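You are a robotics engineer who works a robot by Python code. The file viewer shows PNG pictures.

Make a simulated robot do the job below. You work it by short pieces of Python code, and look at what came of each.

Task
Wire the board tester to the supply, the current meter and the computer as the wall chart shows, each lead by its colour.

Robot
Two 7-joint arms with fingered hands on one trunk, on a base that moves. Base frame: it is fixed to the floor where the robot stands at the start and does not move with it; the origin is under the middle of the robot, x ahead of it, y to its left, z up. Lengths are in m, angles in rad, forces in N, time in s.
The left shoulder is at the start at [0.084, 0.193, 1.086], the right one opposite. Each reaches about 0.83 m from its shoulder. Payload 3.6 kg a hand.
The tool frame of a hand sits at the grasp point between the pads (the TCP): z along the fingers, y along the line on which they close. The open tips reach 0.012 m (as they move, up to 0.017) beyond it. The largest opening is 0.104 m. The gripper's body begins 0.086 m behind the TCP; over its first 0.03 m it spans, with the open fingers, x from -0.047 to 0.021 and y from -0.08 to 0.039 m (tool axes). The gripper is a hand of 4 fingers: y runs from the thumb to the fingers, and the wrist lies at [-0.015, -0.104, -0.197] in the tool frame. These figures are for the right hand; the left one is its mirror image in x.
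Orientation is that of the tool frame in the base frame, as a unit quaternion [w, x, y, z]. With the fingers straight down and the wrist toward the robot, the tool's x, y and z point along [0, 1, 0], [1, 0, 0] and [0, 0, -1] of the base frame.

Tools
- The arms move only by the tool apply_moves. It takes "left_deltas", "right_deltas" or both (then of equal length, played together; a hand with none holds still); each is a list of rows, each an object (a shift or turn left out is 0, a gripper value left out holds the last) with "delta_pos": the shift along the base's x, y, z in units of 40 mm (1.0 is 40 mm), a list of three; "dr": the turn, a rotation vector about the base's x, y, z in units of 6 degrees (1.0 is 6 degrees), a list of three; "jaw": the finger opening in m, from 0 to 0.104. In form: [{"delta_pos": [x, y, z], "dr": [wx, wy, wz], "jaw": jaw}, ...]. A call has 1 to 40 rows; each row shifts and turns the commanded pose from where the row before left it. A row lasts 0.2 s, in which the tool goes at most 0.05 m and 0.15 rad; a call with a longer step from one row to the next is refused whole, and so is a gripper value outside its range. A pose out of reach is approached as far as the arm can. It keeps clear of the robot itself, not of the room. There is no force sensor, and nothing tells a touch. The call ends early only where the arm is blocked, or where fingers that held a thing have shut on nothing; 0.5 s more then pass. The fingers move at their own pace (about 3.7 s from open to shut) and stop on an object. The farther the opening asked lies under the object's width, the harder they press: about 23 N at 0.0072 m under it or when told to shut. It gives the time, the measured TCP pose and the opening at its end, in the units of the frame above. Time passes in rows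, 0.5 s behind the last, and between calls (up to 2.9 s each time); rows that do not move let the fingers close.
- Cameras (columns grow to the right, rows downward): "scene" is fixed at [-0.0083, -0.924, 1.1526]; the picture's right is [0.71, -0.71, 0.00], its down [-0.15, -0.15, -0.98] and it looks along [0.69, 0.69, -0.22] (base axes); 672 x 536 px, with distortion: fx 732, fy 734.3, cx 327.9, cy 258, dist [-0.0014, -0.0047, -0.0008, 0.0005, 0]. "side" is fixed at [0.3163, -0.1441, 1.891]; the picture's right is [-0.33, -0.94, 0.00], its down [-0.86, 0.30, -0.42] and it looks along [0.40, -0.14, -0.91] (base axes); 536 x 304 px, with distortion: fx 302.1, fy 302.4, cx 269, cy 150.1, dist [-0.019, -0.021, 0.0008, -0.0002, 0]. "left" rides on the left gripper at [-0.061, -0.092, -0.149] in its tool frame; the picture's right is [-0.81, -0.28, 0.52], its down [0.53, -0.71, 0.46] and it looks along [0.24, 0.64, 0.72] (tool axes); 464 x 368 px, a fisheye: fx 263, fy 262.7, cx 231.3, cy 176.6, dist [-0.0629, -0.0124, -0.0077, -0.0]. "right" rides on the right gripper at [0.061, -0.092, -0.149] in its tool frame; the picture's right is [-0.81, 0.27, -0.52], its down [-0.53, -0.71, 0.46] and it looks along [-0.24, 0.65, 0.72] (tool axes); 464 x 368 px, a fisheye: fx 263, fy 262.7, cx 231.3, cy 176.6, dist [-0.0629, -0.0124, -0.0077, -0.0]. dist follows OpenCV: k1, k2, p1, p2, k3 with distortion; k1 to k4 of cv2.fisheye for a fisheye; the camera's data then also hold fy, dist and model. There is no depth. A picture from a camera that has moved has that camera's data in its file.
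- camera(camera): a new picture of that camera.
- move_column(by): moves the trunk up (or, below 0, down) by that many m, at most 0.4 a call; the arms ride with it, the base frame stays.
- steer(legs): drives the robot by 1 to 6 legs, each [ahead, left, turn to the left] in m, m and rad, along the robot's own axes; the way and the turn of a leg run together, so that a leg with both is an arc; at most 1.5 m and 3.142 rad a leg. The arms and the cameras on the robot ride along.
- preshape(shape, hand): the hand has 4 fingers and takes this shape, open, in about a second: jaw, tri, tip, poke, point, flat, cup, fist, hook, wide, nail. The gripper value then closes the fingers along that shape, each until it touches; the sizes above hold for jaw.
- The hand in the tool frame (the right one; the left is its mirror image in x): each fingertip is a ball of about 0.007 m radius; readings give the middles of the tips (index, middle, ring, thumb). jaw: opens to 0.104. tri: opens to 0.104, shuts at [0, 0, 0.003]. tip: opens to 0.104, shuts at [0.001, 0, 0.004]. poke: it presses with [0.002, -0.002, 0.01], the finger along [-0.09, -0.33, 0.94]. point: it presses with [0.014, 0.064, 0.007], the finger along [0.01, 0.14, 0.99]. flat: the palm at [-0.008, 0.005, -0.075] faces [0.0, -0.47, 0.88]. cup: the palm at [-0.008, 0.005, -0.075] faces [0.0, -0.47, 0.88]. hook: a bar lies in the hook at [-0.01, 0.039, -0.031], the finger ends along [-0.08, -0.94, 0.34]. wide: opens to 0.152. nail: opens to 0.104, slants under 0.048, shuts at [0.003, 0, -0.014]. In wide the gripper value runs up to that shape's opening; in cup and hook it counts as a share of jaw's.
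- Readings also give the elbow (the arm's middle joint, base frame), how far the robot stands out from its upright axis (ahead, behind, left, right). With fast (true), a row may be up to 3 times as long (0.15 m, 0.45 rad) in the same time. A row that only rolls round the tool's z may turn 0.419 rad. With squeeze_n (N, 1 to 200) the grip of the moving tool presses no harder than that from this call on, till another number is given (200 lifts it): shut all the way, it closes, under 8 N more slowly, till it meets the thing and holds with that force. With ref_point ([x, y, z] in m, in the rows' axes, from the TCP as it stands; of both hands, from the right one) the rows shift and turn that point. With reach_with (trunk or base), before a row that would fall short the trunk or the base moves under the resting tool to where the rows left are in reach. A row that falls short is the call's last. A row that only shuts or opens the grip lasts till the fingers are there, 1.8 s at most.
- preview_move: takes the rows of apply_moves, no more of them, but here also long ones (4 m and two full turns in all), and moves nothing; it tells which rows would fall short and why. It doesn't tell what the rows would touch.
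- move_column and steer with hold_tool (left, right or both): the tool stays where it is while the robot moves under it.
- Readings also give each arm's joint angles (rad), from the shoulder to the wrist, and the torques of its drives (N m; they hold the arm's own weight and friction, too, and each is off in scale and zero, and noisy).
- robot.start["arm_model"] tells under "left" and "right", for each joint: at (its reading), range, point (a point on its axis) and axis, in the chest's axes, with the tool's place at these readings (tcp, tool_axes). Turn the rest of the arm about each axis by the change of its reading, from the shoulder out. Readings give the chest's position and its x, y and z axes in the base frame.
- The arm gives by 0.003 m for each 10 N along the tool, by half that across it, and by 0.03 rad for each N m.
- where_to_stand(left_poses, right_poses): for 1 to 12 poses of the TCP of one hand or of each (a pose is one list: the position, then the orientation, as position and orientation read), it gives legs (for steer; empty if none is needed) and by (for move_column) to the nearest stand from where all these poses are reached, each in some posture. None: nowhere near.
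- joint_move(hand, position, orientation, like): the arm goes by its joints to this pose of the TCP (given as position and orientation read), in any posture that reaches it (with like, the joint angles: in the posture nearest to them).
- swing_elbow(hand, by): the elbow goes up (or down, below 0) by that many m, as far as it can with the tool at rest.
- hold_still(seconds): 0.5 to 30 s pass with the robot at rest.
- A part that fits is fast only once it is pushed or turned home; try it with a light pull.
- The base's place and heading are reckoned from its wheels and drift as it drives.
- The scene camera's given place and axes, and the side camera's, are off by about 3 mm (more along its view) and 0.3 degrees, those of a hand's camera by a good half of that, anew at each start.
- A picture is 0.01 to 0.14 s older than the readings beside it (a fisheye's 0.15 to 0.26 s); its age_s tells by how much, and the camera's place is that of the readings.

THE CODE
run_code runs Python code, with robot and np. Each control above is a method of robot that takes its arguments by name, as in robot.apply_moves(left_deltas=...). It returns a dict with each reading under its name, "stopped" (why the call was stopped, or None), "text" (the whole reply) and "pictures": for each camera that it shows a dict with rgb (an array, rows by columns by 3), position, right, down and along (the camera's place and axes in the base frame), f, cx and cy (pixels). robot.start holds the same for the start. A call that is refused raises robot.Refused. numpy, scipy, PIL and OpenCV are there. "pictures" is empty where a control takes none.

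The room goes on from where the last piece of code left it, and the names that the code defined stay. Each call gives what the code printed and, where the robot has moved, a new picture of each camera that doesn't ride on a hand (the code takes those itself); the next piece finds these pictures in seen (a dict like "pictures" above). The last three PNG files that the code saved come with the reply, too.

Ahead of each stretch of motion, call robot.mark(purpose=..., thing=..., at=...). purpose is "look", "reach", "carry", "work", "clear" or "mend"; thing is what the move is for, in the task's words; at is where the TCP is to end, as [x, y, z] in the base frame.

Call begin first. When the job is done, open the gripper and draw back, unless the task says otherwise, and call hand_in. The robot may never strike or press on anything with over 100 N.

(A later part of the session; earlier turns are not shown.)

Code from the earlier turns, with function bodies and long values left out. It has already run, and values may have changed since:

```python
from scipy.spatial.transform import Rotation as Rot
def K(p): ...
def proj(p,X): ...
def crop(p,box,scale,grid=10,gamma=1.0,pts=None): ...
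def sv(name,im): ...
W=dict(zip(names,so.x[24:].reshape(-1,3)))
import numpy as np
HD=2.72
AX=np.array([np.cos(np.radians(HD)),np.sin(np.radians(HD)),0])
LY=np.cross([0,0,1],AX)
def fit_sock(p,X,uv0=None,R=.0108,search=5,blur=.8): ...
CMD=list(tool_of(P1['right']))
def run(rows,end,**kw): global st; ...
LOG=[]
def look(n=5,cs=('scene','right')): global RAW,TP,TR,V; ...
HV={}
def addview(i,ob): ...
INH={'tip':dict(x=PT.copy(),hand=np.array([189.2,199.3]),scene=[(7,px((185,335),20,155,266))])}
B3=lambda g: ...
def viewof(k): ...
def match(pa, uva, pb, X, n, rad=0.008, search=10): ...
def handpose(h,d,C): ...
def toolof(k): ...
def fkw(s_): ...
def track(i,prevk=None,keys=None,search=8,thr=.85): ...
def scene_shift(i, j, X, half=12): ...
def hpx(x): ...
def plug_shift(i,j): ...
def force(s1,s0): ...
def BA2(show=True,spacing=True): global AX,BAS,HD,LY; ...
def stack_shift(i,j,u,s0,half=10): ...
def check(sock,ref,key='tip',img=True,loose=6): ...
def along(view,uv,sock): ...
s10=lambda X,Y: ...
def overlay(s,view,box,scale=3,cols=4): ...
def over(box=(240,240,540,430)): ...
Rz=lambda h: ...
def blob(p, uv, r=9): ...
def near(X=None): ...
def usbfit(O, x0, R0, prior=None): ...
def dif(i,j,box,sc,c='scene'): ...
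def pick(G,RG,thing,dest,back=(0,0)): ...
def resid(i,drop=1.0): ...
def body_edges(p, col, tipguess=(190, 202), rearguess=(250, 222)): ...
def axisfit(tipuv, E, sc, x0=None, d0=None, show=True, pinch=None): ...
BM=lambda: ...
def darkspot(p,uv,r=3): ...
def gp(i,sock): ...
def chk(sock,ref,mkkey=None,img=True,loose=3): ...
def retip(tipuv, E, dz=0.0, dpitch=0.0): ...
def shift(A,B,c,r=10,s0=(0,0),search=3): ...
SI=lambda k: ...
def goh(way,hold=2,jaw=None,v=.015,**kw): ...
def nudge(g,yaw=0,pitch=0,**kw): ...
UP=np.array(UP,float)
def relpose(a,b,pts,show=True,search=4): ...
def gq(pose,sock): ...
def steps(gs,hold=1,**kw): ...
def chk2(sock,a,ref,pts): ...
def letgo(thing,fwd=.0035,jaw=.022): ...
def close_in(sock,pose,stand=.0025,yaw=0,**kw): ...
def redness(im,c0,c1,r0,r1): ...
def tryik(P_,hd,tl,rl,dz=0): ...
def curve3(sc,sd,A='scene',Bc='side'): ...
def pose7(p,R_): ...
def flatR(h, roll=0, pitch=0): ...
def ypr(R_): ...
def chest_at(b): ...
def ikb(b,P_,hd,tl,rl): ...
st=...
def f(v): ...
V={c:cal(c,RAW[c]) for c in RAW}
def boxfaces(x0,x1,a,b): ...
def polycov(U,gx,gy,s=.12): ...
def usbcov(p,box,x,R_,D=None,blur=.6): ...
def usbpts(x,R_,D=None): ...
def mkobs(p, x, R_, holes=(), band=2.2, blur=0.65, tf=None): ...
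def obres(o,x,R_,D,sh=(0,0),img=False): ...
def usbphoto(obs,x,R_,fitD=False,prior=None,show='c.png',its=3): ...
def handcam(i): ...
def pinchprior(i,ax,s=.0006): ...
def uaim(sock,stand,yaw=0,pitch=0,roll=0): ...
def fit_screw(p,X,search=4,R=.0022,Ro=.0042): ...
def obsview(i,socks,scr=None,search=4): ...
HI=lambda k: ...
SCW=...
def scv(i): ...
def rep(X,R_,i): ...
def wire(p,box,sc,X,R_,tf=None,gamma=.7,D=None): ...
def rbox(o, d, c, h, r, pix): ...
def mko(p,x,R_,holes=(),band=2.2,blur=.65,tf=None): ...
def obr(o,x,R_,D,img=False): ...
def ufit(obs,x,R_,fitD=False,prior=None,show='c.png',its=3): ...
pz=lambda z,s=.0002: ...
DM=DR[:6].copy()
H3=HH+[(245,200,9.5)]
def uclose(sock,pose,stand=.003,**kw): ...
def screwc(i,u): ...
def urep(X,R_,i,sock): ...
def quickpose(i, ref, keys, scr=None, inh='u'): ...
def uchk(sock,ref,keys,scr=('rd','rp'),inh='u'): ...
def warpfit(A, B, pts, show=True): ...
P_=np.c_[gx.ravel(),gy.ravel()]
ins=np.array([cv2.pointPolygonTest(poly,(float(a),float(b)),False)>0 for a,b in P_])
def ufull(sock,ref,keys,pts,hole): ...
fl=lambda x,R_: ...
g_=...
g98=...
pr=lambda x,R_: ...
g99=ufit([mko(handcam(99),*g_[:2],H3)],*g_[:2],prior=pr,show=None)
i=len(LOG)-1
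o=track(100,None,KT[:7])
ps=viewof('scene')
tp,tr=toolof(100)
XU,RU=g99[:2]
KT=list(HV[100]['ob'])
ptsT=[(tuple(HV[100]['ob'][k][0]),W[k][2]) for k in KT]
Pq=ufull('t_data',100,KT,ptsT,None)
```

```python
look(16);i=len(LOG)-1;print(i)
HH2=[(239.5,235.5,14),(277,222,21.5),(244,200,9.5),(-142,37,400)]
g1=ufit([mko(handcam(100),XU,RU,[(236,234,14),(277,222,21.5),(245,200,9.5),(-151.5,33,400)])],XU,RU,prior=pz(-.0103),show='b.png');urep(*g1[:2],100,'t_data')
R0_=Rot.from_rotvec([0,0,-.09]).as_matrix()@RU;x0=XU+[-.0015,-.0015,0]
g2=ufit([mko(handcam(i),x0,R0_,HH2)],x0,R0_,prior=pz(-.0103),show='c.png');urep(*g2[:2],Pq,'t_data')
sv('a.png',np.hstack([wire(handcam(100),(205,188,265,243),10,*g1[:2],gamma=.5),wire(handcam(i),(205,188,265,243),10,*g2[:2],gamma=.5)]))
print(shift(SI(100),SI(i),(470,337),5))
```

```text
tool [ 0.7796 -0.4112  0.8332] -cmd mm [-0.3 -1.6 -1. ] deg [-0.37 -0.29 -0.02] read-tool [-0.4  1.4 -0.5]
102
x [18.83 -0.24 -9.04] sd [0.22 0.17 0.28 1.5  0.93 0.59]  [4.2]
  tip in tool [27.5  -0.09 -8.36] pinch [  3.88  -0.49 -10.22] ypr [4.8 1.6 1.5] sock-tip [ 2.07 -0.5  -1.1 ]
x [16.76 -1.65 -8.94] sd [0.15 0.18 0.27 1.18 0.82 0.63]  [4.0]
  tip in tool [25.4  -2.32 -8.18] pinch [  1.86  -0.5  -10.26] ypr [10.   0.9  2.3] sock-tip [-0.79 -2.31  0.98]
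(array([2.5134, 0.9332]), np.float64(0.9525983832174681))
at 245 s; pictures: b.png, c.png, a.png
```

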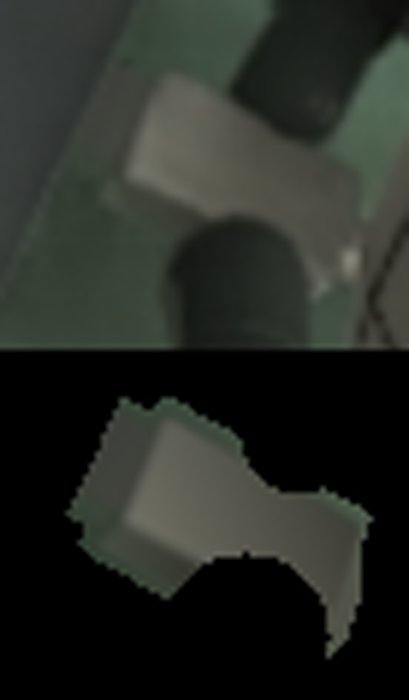

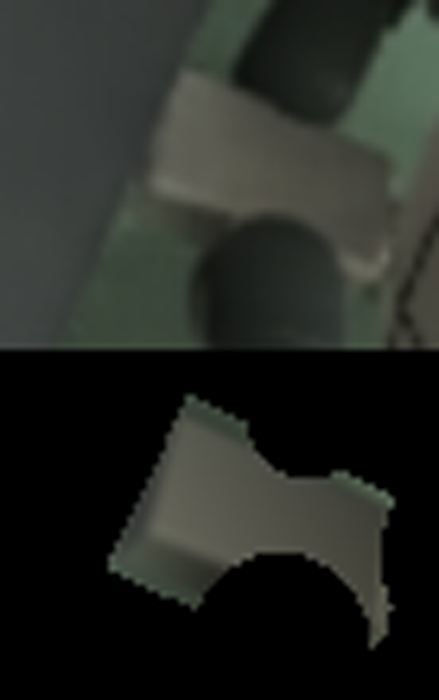

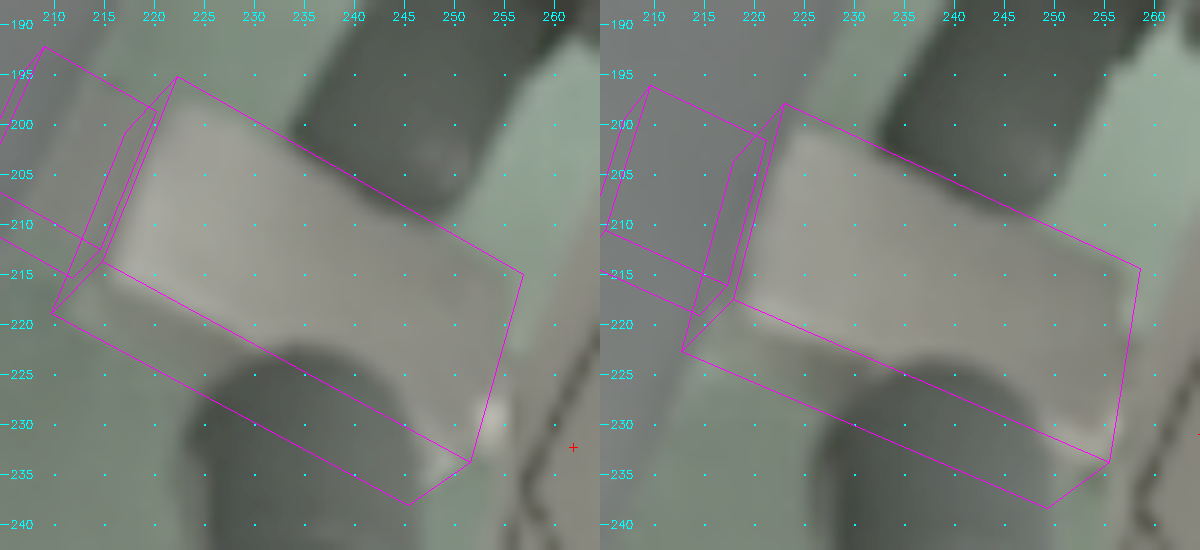

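```python
def turn(piv,yaw=0,pitch=0,g=(0,0,0),n=2):
    rv=np.radians(yaw)*UP-np.radians(pitch)*LY;dR=Rot.from_rotvec(rv).as_matrix();R_=dR@CMD[1];p_=CMD[0]+CMD[1]@piv+B3(g)-R_@piv
    return [dict(delta_pos=((p_-CMD[0])/n/.04).tolist(),dr=(rv/n/np.radians(6)).tolist())]*n,[p_,R_]
rows,end=turn(np.array([.002,-.0005,-.0103]),-5,0,(-.0007,0,.0009))
run(rows+[dict(delta_pos=(.0027*AX/.04).tolist())]+[dict(delta_pos=[0,0,0])]*2,[end[0]+.0027*AX,end[1]])
XU,RU=g2[:2]
Pq=ufull('t_data',100,KT,ptsT,None);i=len(LOG)-1;warpfit(HI(102),HI(i),P_[ins&(P_[:,0]>230)])
```

```text
t 245.7 stopped None pos [0.7792, -0.4094, 0.8338] w 0.0103 q [-0.567, 2.302, 0.716, 1.559, 1.342, -1.487, 2.484] tips [0.0047, 0.012, -0.0132] [0.0006, -0.0139, -0.0147] tq [16.68, 3.21, 10.24, -2.91, -1.6, 0.66, 0.25] chest [0.2233, -0.093, 1.0975]
tool [ 0.7814 -0.4093  0.8331] -cmd mm [-0.5  0.1 -2. ] deg [-0.32 -0.35  0.05] read-tool [-2.2 -0.1  0.7]
103
['ring_l', 'blk', 'brd_l', 'brd_r', 'chip_f', 'chip_r', 'scr_t_fr', 'scr_c_fl', 'scr_c_bl'] [ 2.   1.8 -4.2  0.  -2.3 -2.8 -0.8 -3.1  2.3  1.4  1.2 -0.5  1.4  1.8  0.4  1.1  0.1  0.2 -0.6 -0.   0.1 -0.1  0.3 -0.4  1.7  0.1 -0.7 -0.4  1.2
 -0.4  0.5  0.9  0.4  1.2]
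  tip in tool [25.4  -2.32 -8.18] pinch [  1.86  -0.5  -10.26] ypr [5.  0.9 2.3] sock-tip [-2.15 -0.91  0.45]
push force est [6.6 0.8 0.9]
in-hand shift [([11.18, 7.58], np.float64(0.77)), ([21.43, 6.59], np.float64(0.83)), ([3.02, 1.4], np.float64(0.99))]
centre [233. 213.] shift [0.36 1.17] rot deg -6.3
9 pts, median res 0.1
  tip in tool [25.4  -2.32 -8.18] pinch [  1.86  -0.5  -10.26] ypr [5.  0.9 2.3] sock-tip [-2.07 -0.94  0.43]
[array([ 0.26, -0.92]), array([-1.05, -0.87])]
centre [243. 216.] shift [0.13 0.49] rot deg 0.4
at 246 s; pictures: scene, side, a.png, b.png
```

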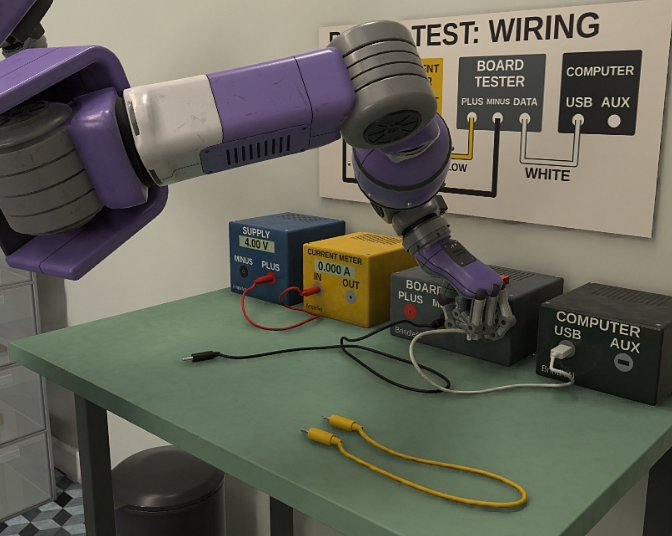

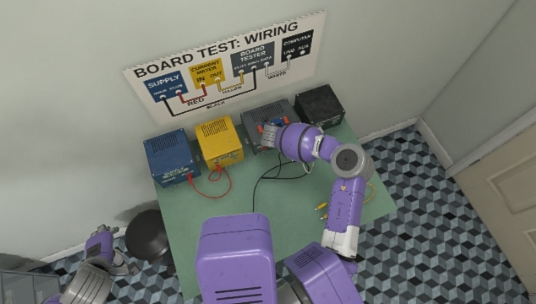

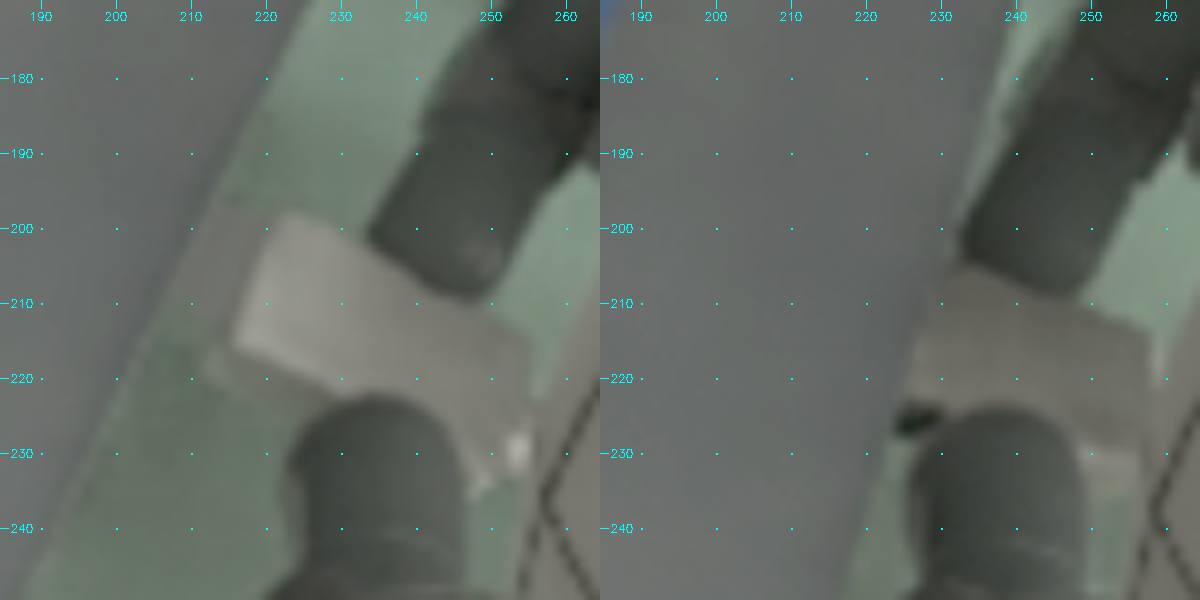

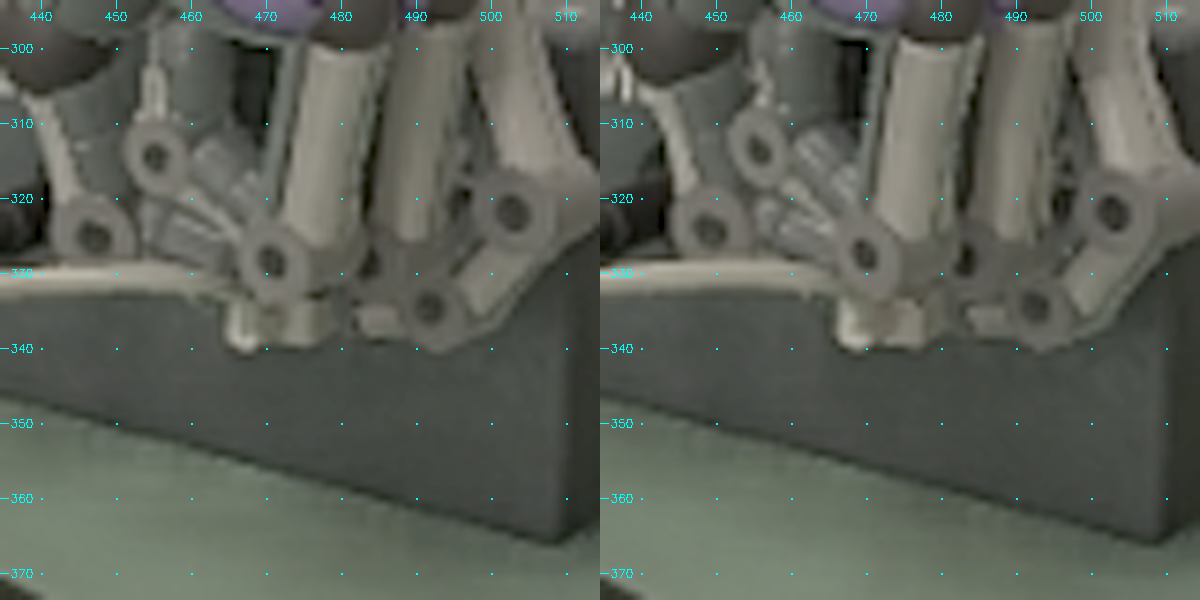

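```python
steps([[.001,-.0004,.0002],[.002,0,0],[.002,.0002,.0002]],hold=2,squeeze_n=18)
Pq=ufull('t_data',100,KT,ptsT,None);i=len(LOG)-1;warpfit(HI(102),HI(i),P_[ins&(P_[:,0]>243)]);print(shift(SI(103),SI(i),(471,337),5))
```

```text
t 246.8 stopped None pos [0.784, -0.409, 0.8344] w 0.0103 q [-0.574, 2.313, 0.719, 1.534, 1.349, -1.485, 2.468] tips [0.0047, 0.012, -0.0132] [-0.0007, -0.0137, -0.0149] tq [17.44, 3.76, 10.89, -4.21, -2.18, 1.0, 0.33] chest [0.223, -0.093, 1.0975]
tool [ 0.7855 -0.4094  0.8348] -cmd mm [-1.4  0.  -0.6] deg [-0.31 -0.15  0.08] read-tool [-1.5  0.4 -0.4]
104
['ring_l', 'blk', 'brd_l', 'brd_r', 'chip_f', 'chip_r', 'scr_t_fr', 'scr_c_fl', 'scr_c_bl'] [ 2.1  2.1 -2.3  1.6 -2.1 -3.5 -1.4 -3.1  1.4  1.5  0.6 -0.7  1.6  1.6  0.3  1.2 -0.1 -0.5 -0.9  0.6 -0.9 -0.8  0.2  0.2  0.6  0.  -0.4 -0.8  0.8
 -0.5 -0.6  1.5 -0.2  1.7]
  tip in tool [25.4  -2.32 -8.18] pinch [  1.86  -0.5  -10.26] ypr [5.1 0.7 2.2] sock-tip [-6.16 -1.08 -0.28]
push force est [9.7 0.3 1.5]
in-hand shift [([-3.71, 6.56], np.float64(0.42)), ([1.42, 3.13], np.float64(0.04)), ([3.68, 1.39], np.float64(0.94))]
centre [233. 213.] shift [-0.4   0.75] rot deg -6.0
9 pts, median res 0.06
  tip in tool [25.4  -2.32 -8.18] pinch [  1.86  -0.5  -10.26] ypr [5.1 0.7 2.2] sock-tip [-6.13 -1.06 -0.2 ]
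[array([ 2.28, -2.51]), array([ 0.82, -2.51])]
centre [250. 221.] shift [-1.31 -0.34] rot deg -3.1
(array([ 0.1353, -1.4431]), np.float64(0.877561831870671))
at 247 s; pictures: scene, side, a.png, b.png
```

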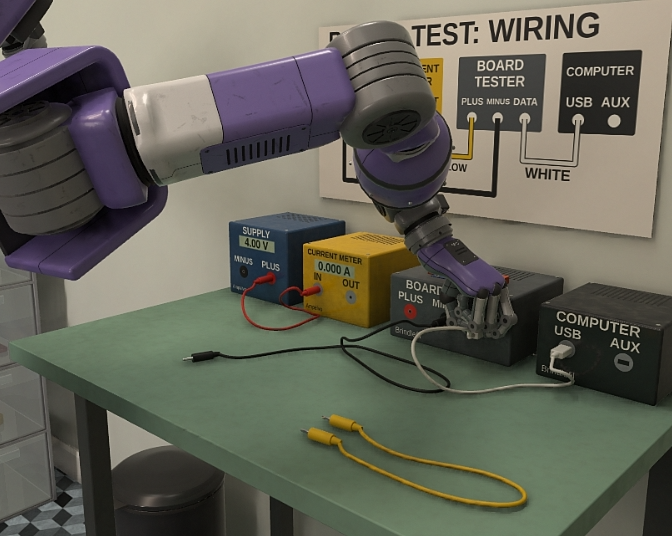

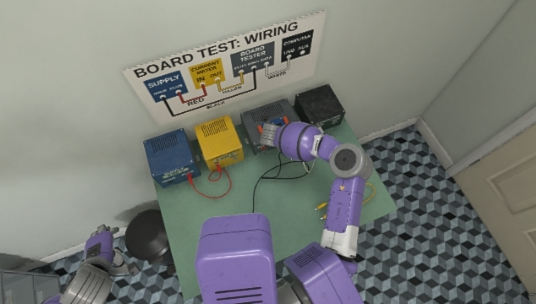

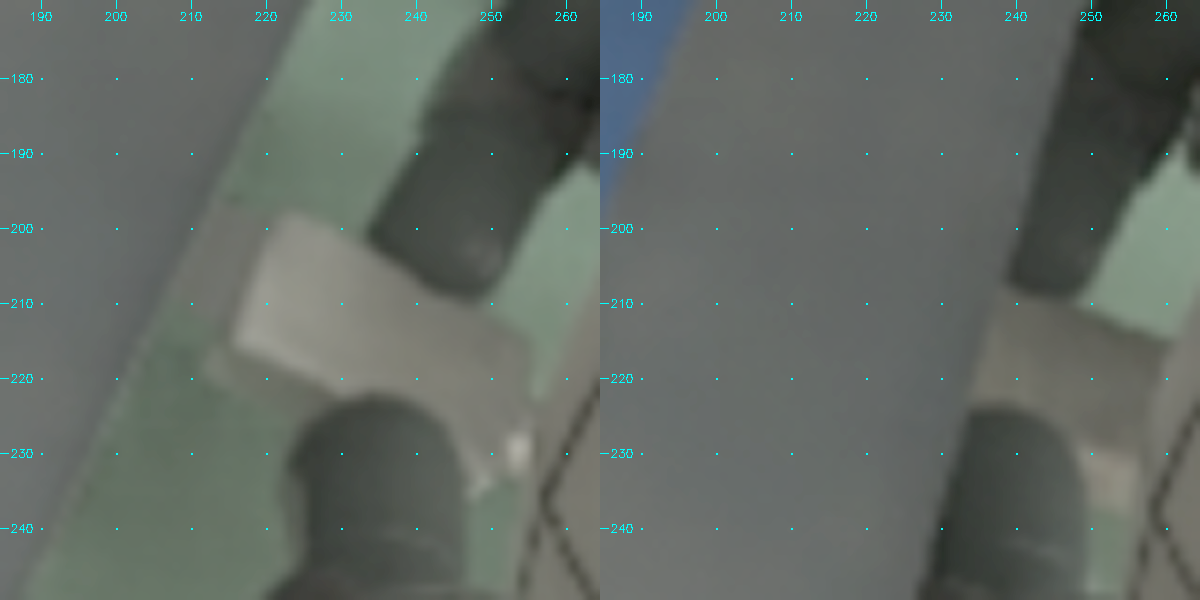

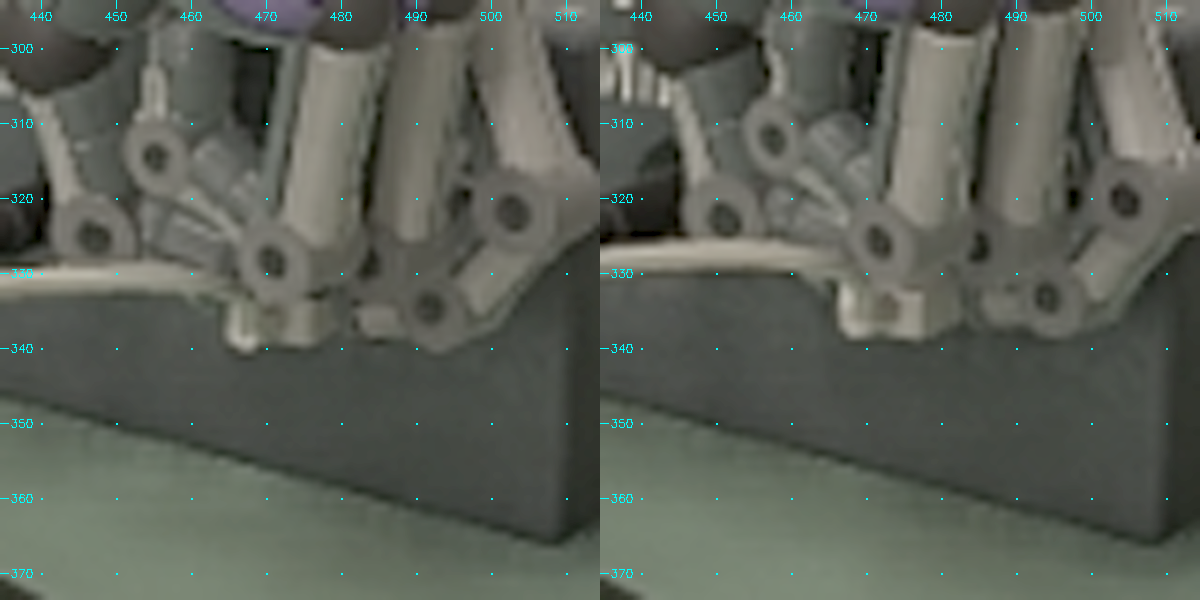

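```python
look(16);i=len(LOG)-1;print(i)
def st_(im): im=im.astype(float);lo,hi=np.percentile(im[200:245,230:270],[1,99.5]);return np.clip((im-lo)/(hi-lo)*255,0,255).astype(np.uint8)
sv('a.png',np.hstack([crop(st_(HI(k)),(230,203,270,245),10,5,.8) for k in(102,103,i)]))
sv('b.png',np.vstack([np.hstack([wire(scv(k),(458,320,498,346),15,W['t_data']-(.0087-d)*AX,flatR(HD)) for k,d in row]) for row in[((100,-.0021),(103,.002)),((i,.003),(i,.006))]]))
pv=viewof(104);pv=dict(pv,rgb=st_(HI(i)))
sv('c.png',np.hstack([wire(pv,(228,203,268,245),10,W['t_data']-(.0087-d)*AX,flatR(HD),gamma=.8) for d in(0,.003,.006)]))
```

```text
tool [ 0.7855 -0.4094  0.8348] -cmd mm [-1.4  0.  -0.6] deg [-0.31 -0.15  0.08] read-tool [-1.5  0.4 -0.4]
105
at 247 s; pictures: a.png, b.png, c.png
```

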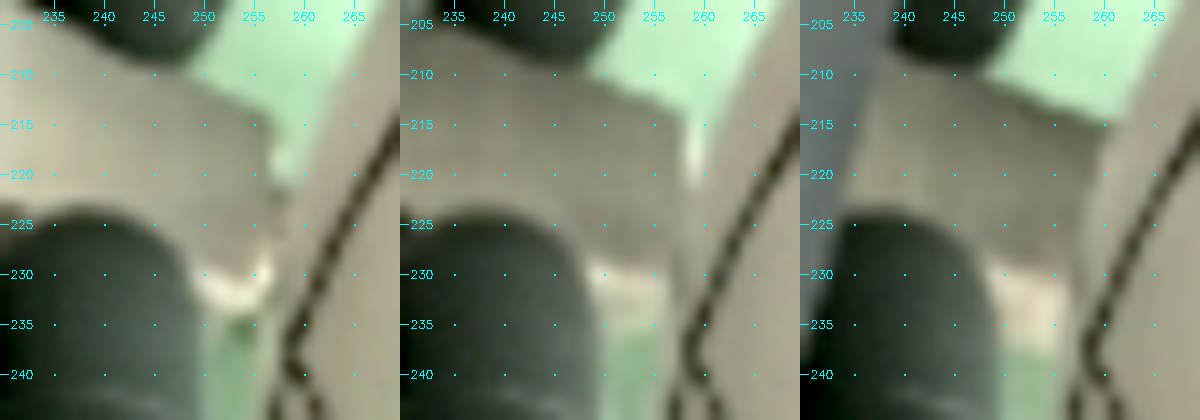

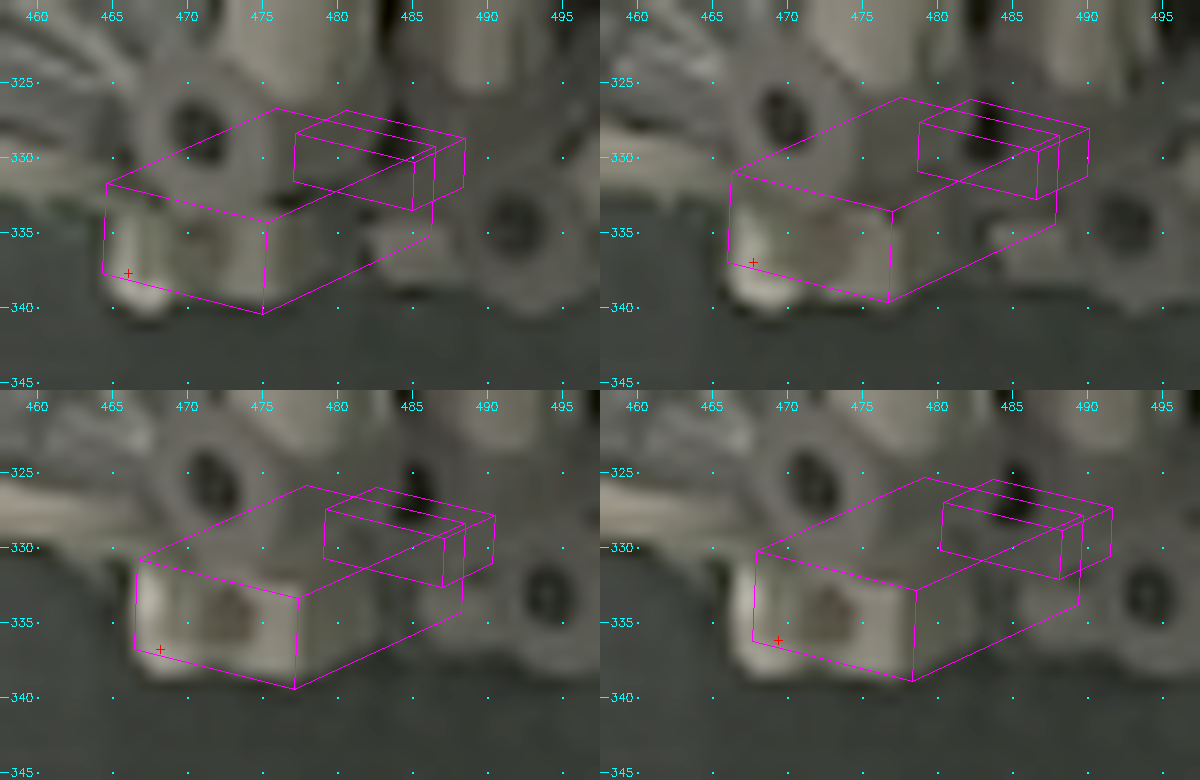

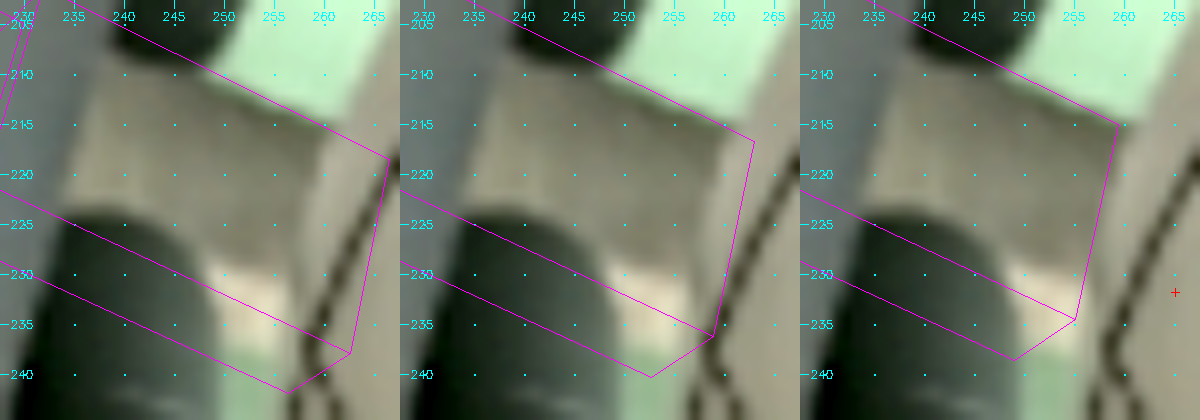

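```python
g=np.array([-.001,-.0007,-.001])
run([dict(delta_pos=(B3(g)/.04).tolist()),dict(jaw=0.0)],[CMD[0]+B3(g),CMD[1]],squeeze_n=23)
Pq=ufull('t_data',100,KT,ptsT,None);i=len(LOG)-1;print(shift(SI(105),SI(i),(472,335),5));ft=np.array(st['right_fingertips']);print(np.linalg.norm(ft[0]-ft[3]))
sv('a.png',np.hstack([crop(st_(HI(k)),(230,203,270,245),10,5,.8) for k in(103,105,i)]))
sv('b.png',np.hstack([wire(scv(k),(458,320,498,346),15,W['t_data']-(.0087-.003)*AX,flatR(HD)) for k in(105,i)]))
```

```text
t 247.3 stopped None pos [0.7837, -0.4079, 0.8347] w 0.0102 q [-0.572, 2.311, 0.719, 1.539, 1.347, -1.484, 2.471] tips [0.0029, 0.0124, -0.013] [0.0018, -0.0151, -0.015] tq [16.98, 2.87, 9.39, -3.63, -1.86, 0.51, 0.29] chest [0.2233, -0.0927, 1.0975]
tool [ 0.7854 -0.4095  0.833 ] -cmd mm [-0.5  0.6 -1.4] deg [-0.23 -0.35  0.18] read-tool [-1.7  1.6  1.7]
106
['ring_l', 'blk', 'brd_l', 'brd_r', 'chip_f', 'chip_r', 'scr_t_fr', 'scr_c_fl', 'scr_c_bl'] [ 2.5  2.1 -4.4  0.1 -2.2 -3.4 -0.8 -1.8  1.9  1.4  1.  -0.5  1.2  0.9  0.9  1.4  0.2 -0.2 -0.5  1.5  0.8 -1.   0.6 -0.3  1.2 -0.5 -0.8 -0.5  0.6
 -0.1  0.   1.3 -0.3  1.9]
  tip in tool [25.4  -2.32 -8.18] pinch [  1.86  -0.5  -10.26] ypr [5.1 0.8 2.3] sock-tip [-6.27 -1.78 -0.3 ]
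push force est [ 7.3 -1.   0.8]
in-hand shift [([-4.77, 10.59], np.float64(0.54)), ([0.67, 2.24], np.float64(0.04)), ([3.12, 0.99], np.float64(0.87))]
centre [233. 213.] shift [-0.22  0.97] rot deg -3.8
9 pts, median res 0.11
  tip in tool [25.4  -2.32 -8.18] pinch [  1.86  -0.5  -10.26] ypr [5.1 0.8 2.3] sock-tip [-6.18 -1.79 -0.35]
[array([ 1.71, -2.46]), array([ 0.47, -2.55])]
(array([-1.6012, -0.2747]), np.float64(0.8900106814765696))
0.027594564682197835
at 247 s; pictures: scene, side, a.png, b.png
```

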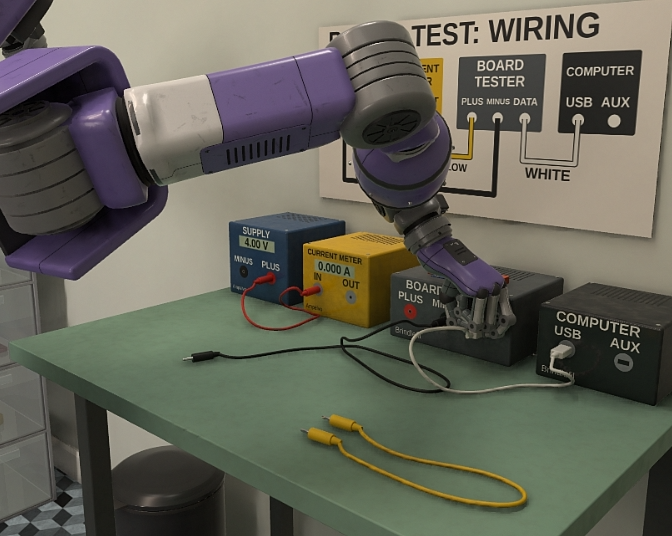

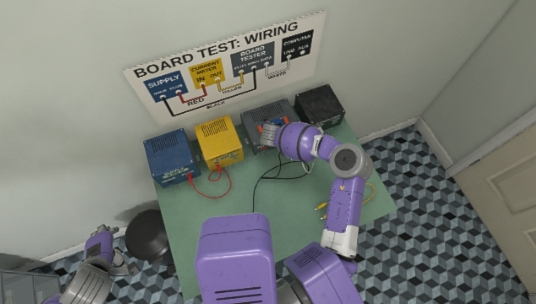

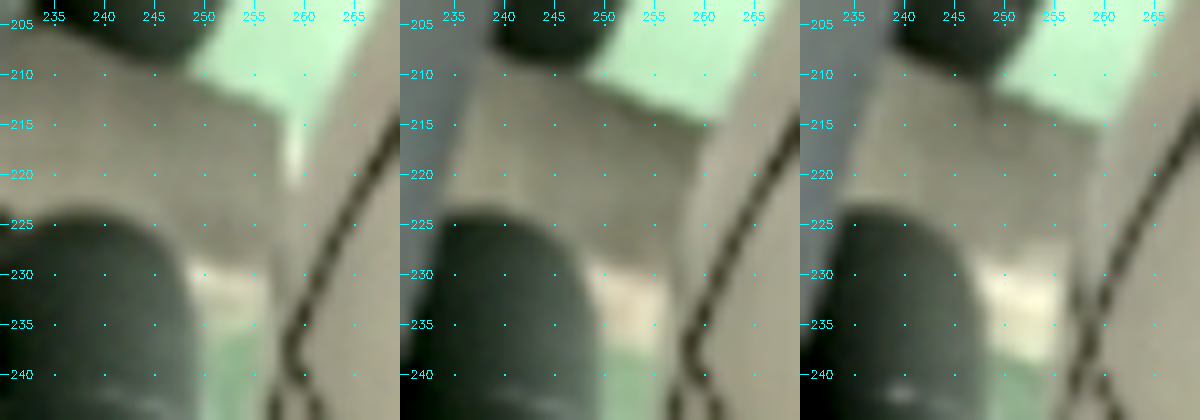

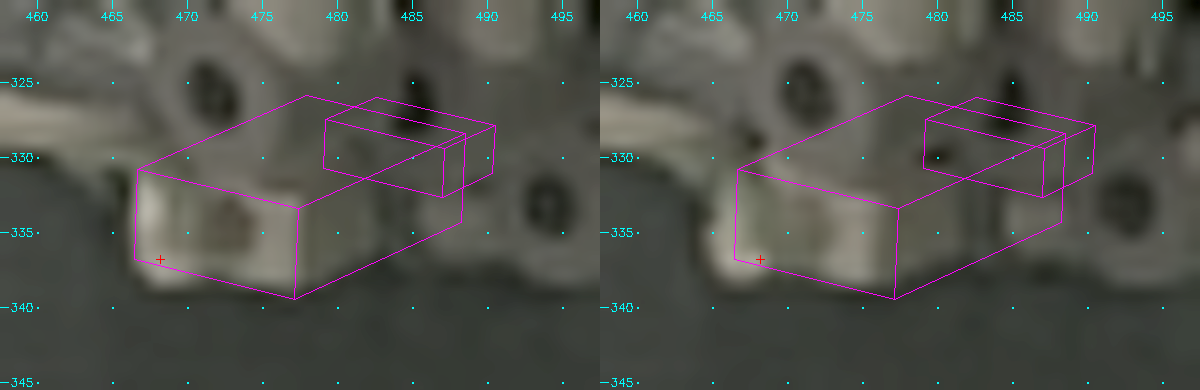

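```python
robot.mark(purpose='mend',thing='white lead into tester DATA',at=(CMD[0]-.013*AX).tolist())
r0=[dict(delta_pos=(B3([-.005,-.0015,0])/.04).tolist())];CMD[0]=CMD[0]+B3([-.005,-.0015,0])
rows,end=turn(np.array([.002,-.0005,-.0103]),3.5,0,(-.008,-.0005,0))
run(r0+rows+[dict(delta_pos=[0,0,0])]*2,end)
look(12);i=len(LOG)-1;print(i);Pq=relpose(100,i,ptsT,search=6);quickpose(i,100,KT,('rd','rp'));force(st,LOG[100][0]);ft=np.array(st['right_fingertips']);print(np.linalg.norm(ft[0]-ft[3]))
sv('a.png',np.hstack([crop(HI(k),(205,188,265,243),10,5,.5) for k in(100,i)]))
sv('b.png',np.hstack([wire(scv(k),(455,320,495,346),15,W['t_data']-(.0087-d)*AX,flatR(HD)) for k,d in((100,-.0021),(i,-.008))]))
```

```text
t 248.7 stopped None pos [0.7735, -0.4123, 0.8327] w 0.0091 q [-0.536, 2.26, 0.698, 1.621, 1.304, -1.468, 2.459] tips [0.0035, 0.011, -0.0138] [0.0058, -0.0154, -0.0146] tq [13.97, 3.27, 8.6, -1.5, -0.49, -0.49, 0.05] chest [0.2242, -0.0939, 1.0972]
tool [ 0.7747 -0.4121  0.8333] -cmd mm [ 1.7  0.7 -1.2] deg [ 0.11 -0.11 -0.27] read-tool [-1.2 -0.2 -0.6]
107
9 pts, median res 0.05
['ring_l', 'blk', 'brd_l', 'brd_r', 'chip_f', 'chip_r', 'scr_t_fr', 'scr_c_fl', 'scr_c_bl'] [ 0.9  1.5  0.3  1.3 -1.2 -1.9 -0.4 -2.7  1.   1.4 -0.2 -0.8 -0.6  0.5  0.3  1.5 -0.4 -0.7 -0.7  0.1 -0.  -0.5  0.1  0.5  0.7  0.   0.8  0.2  0.2
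  0.8 -0.2  1.3 -0.3  0.9]
push force est [-0.7  0.2  0.6]
0.026512072721686625
at 249 s; pictures: scene, side, a.png, b.png
```

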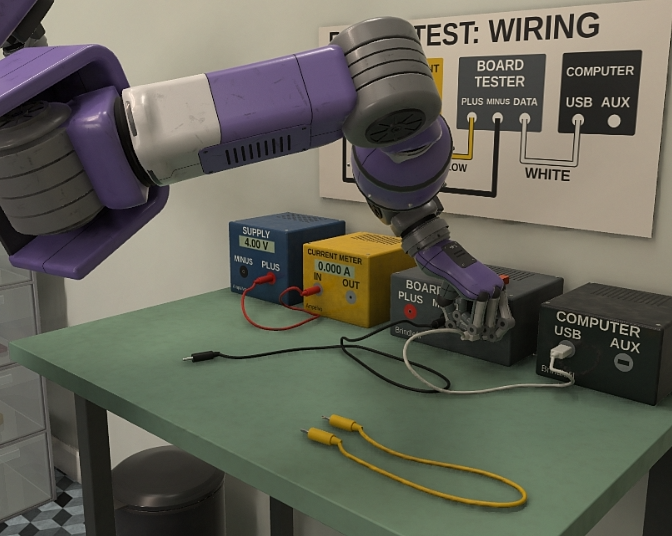

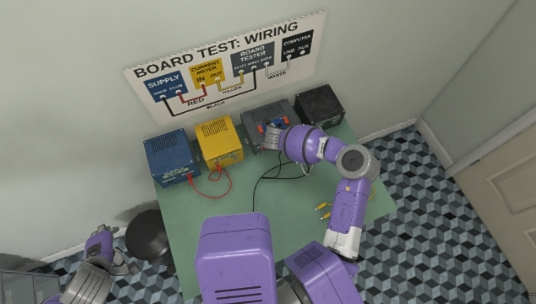

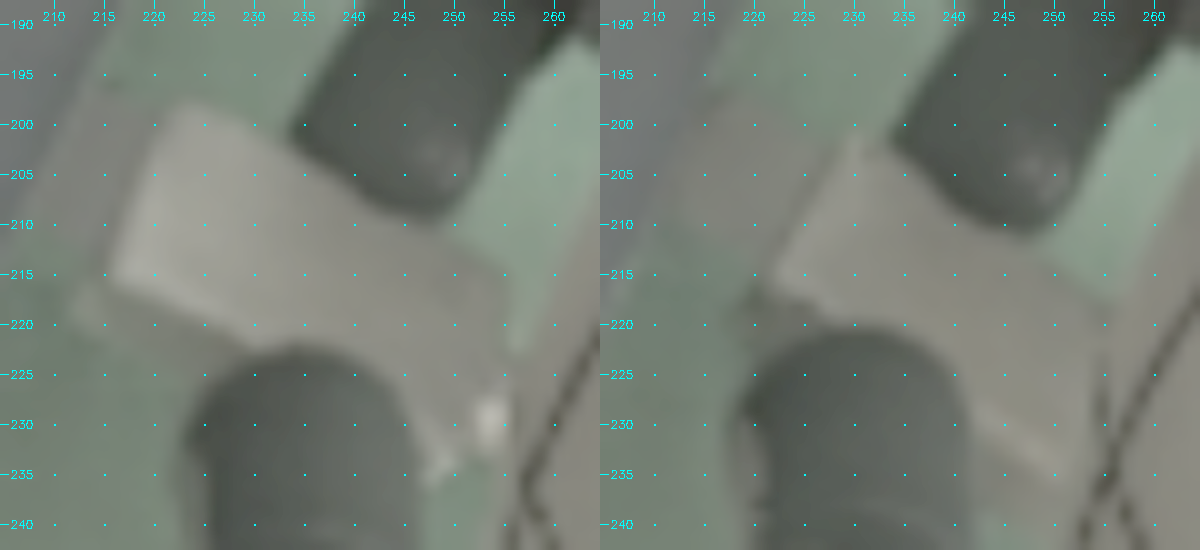

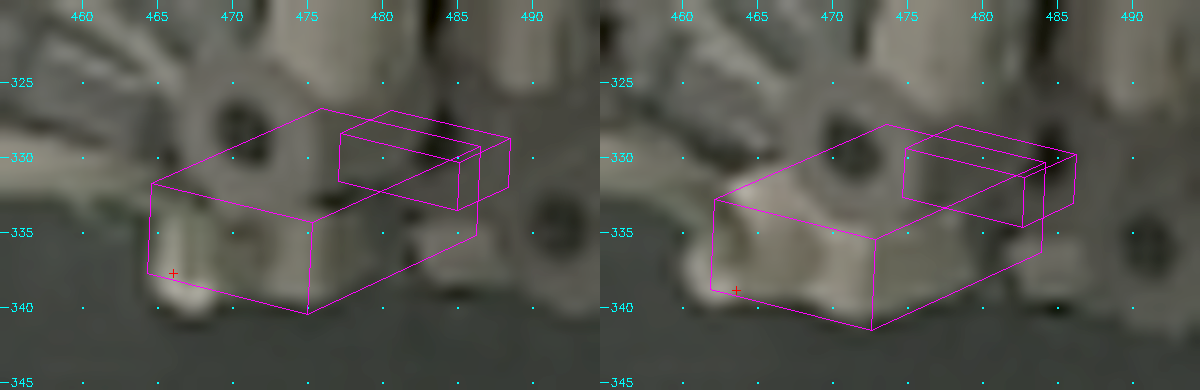

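```python
i=107;HH3=[(230,232,13.5),(276,222,21.5),(244.5,201,11),(-150.5,33,400)]
R0_=Rot.from_rotvec([0,0,.09]).as_matrix()@g99[1];x0=np.array([.0146,.0003,-.009])
tp,tr=toolof(107);ps=viewof('scene')
ga=ufit([mko(handcam(i),x0,R0_,HH3,band=3)],x0,R0_,prior=pz(-.0105,.0006),show='c.png');urep(*ga[:2],107,'t_data')
pr=lambda x,R_:np.r_[(proj(ps,tp+tr@(x-.037*R_[:,0]))-[462.4,338.0])/[.6,.4],(proj(ps,tp+tr@(x+R_@[-.028,-.0041,.008]))-[472.8,340.8])/[.6,.35],((x-.010*R_[:,0])[2]+.0105)/.0006]
gb=ufit([mko(handcam(i),*ga[:2],HH3,band=3)],*ga[:2],prior=pr,show='c.png');urep(*gb[:2],107,'t_data');print(np.round(pr(*gb[:2]),1));urep(*gb[:2],Pq,'t_data')
sv('a.png',np.hstack([wire(handcam(i),(205,188,265,243),10,*g[:2],gamma=.5) for g in(ga,gb)]))
sv('b.png',np.hstack([wire(scv(i),(455,320,495,346),15,*g[:2],toolof(107)) for g in(ga,gb)]))
# w1, known to be home, as a check on the map
w1s=ufit([mko(scv(96),W['c_usb'],flatR(HD),[(553,356,4.5),(552,360,3)],blur=.6)],W['c_usb'],flatR(HD),prior=lambda x,R_:np.array([(x-W['c_usb'])@AX/.0002]),show=None);print(np.round(BM()@(w1s[0]-W['c_usb'])*1e3,2),ypr(w1s[1]))
w1h=ufit([mko(scv(96),W['c_usb'],flatR(HD),[(553,356,4.5),(552,360,3)],blur=.6),mko(viewof(99),W['c_usb'],flatR(HD),[(234,99,5)])],W['c_usb'],flatR(HD),show=None);print(np.round(BM()@(w1h[0]-W['c_usb'])*1e3,2),ypr(w1h[1]))
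```

```text
x [14.8   0.19 -9.18] sd [0.13 0.19 0.25 1.46 0.92 0.8 ]  [4.0]
  tip in tool [23.31  1.68 -8.21] pinch [  0.11  -2.38 -10.85] ypr [-6.  -0.5  7.5] sock-tip [6.58 4.42 0.55]
x [14.97  0.22 -9.73] sd [0.14 0.21 0.26 1.49 0.68 0.55]  [4.0]
  tip in tool [23.48  1.72 -8.75] pinch [  0.29  -2.36 -11.42] ypr [-6.1 -0.6  5.4] sock-tip [6.47 4.45 0.  ]
[ 0.5 -0.9 -1.8  1.6 -0.6]
  tip in tool [23.48  1.72 -8.75] pinch [  0.29  -2.36 -11.42] ypr [-6.  -0.6  5.4] sock-tip [ 6.43  4.4  -0.08]
x [ 808.53 -520.03  844.77] sd [0.19 0.25 0.15 1.16 0.47 0.6 ]  [7.4]
[0.   0.3  0.33] [ 3.5 -0.3  3.4]
x [ 808.65 -520.04  844.99] sd [0.06 0.12 0.07 0.67 0.24 0.32]  [7.8, 4.0]
[0.12 0.28 0.54] [3.2 0.3 0.5]
at 249 s; pictures: c.png, a.png, b.png
```

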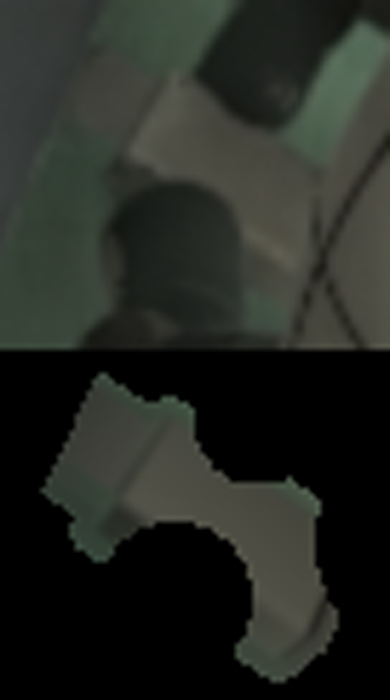

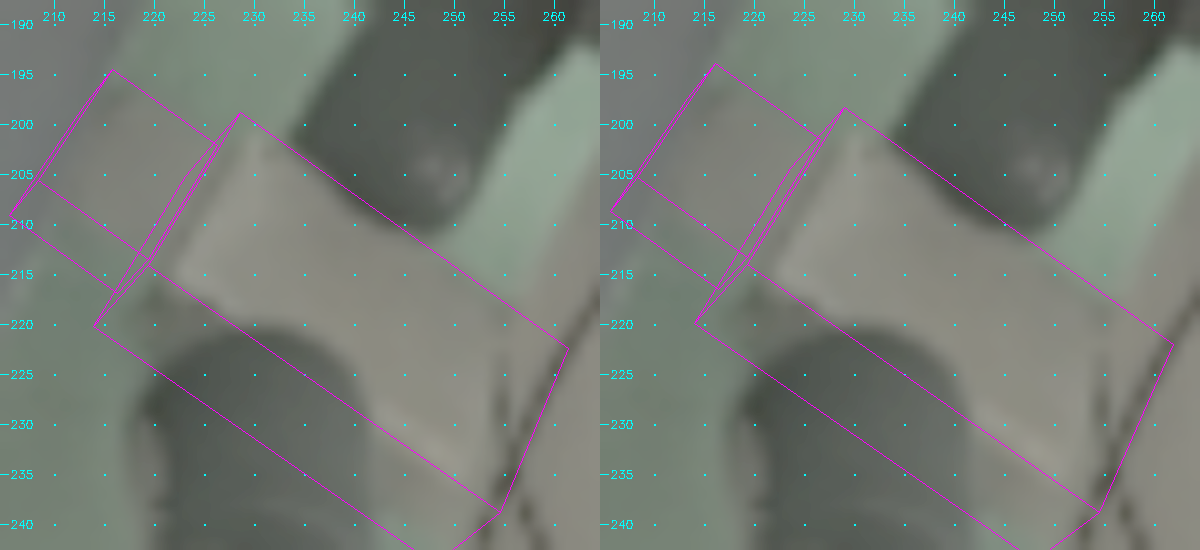

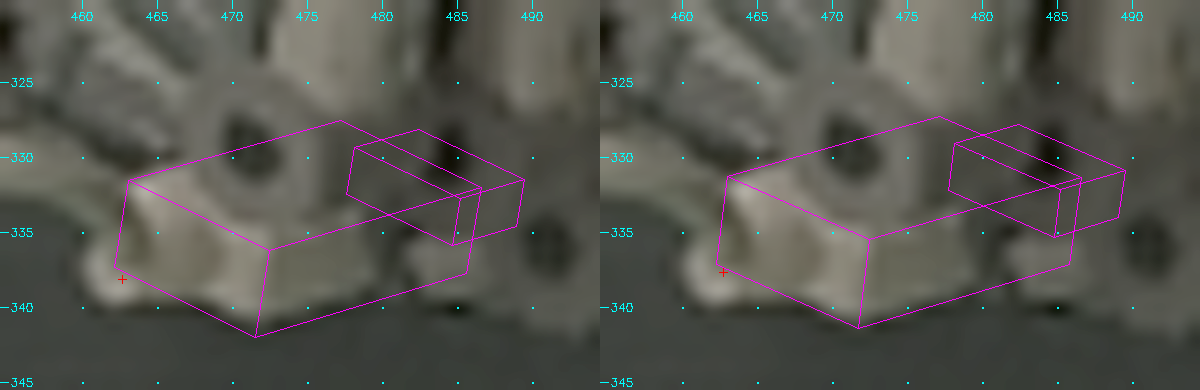

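```python
XU=(ga[0]+gb[0])/2;RU=gb[1]@Rot.from_rotvec([-.02,0,0]).as_matrix();g=urep(XU,RU,107,'t_data')
def turn(piv,yaw=0,pitch=0,g=(0,0,0),n=2,roll=0):
    rv=np.radians(yaw)*UP-np.radians(pitch)*LY+np.radians(roll)*AX;dR=Rot.from_rotvec(rv).as_matrix();R_=dR@CMD[1];p_=CMD[0]+CMD[1]@piv+B3(g)-R_@piv
    return [dict(delta_pos=((p_-CMD[0])/n/.04).tolist(),dr=(rv/n/np.radians(6)).tolist())]*n,[p_,R_]
rows,end=turn(XU+DM[3]*RU[:,0],6,0,g+[-.003,0,.00025],3,-3)
run(rows+[dict(delta_pos=[0,0,0])]*2,end)
look(12);i=len(LOG)-1;print(i);Pq=relpose(100,i,ptsT,search=6);quickpose(i,100,KT,('rd','rp'));urep(XU,RU,Pq,'t_data');urep(XU,RU,i,'t_data')
warpfit(HI(107),HI(i),P_[ins&(P_[:,0]>218)])
sv('a.png',np.hstack([wire(handcam(k),(200,188,260,243),10,XU,RU,gamma=.5) for k in(107,i)]))
sv('b.png',np.hstack([crop(scv(i),(455,320,495,346),15,5,.7),wire(scv(i),(455,320,495,346),15,XU,RU,toolof(i))]))
HH3=[(230,232,13.5),(276,222,22.5),(244.5,201,11)]
ga=ufit([mko(handcam(i),XU,RU,HH3,band=2.5)],XU,RU,prior=pz(-.0108,.0006),show='c.png');urep(*ga[:2],i,'t_data')
```

```text
tip in tool [23.4   1.7  -8.48] pinch [  0.2   -2.38 -11.14] ypr [-6.1 -0.6  4.2] sock-tip [6.53 4.44 0.28]
t 250.1 stopped None pos [0.7773, -0.4107, 0.8335] w 0.0091 q [-0.525, 2.272, 0.672, 1.663, 1.229, -1.454, 2.429] tips [0.0035, 0.011, -0.0138] [0.0052, -0.0149, -0.0148] tq [14.08, 3.12, 8.62, -1.52, -0.51, -0.45, 0.06] chest [0.2242, -0.0939, 1.0972]
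tool [ 0.7797 -0.4103  0.8337] -cmd mm [ 3.1  0.8 -1.3] deg [-0.   -0.38 -0.13] read-tool [-2.4 -0.4 -0.2]
108
9 pts, median res 0.07
['ring_l', 'blk', 'brd_l', 'brd_r', 'chip_f', 'chip_r', 'scr_t_fr', 'scr_c_fl', 'scr_c_bl'] [ 0.9  2.9 -0.6 -0.9 -1.4 -3.4 -0.8 -1.3  0.8  1.6  0.8  0.4 -0.5  0.1  1.2  1.2 -0.2  0.2 -1.7  0.6  0.3 -1.1  0.6 -0.4  0.5  0.8  1.1 -0.2  1.5
 -0.2 -0.2  1.7 -0.2  1.7]
  tip in tool [23.4   1.7  -8.48] pinch [  0.2   -2.38 -11.14] ypr [-0.  -0.1  1.1] sock-tip [ 2.89 -0.65 -0.85]
  tip in tool [23.4   1.7  -8.48] pinch [  0.2   -2.38 -11.14] ypr [-0.  -0.1  1.1] sock-tip [ 2.81 -0.59 -0.78]
centre [235. 213.] shift [ 0.1  -0.04] rot deg -0.2
x [14.7   0.01 -9.26] sd [0.11 0.19 0.23 1.32 0.93 0.71]  [4.0]
  tip in tool [23.24  1.34 -8.26] pinch [ -0.03  -2.28 -10.98] ypr [ 1.1 -0.3  5.4] sock-tip [ 2.99 -0.92 -0.52]
at 250 s; pictures: scene, side, a.png, b.png, c.png
```

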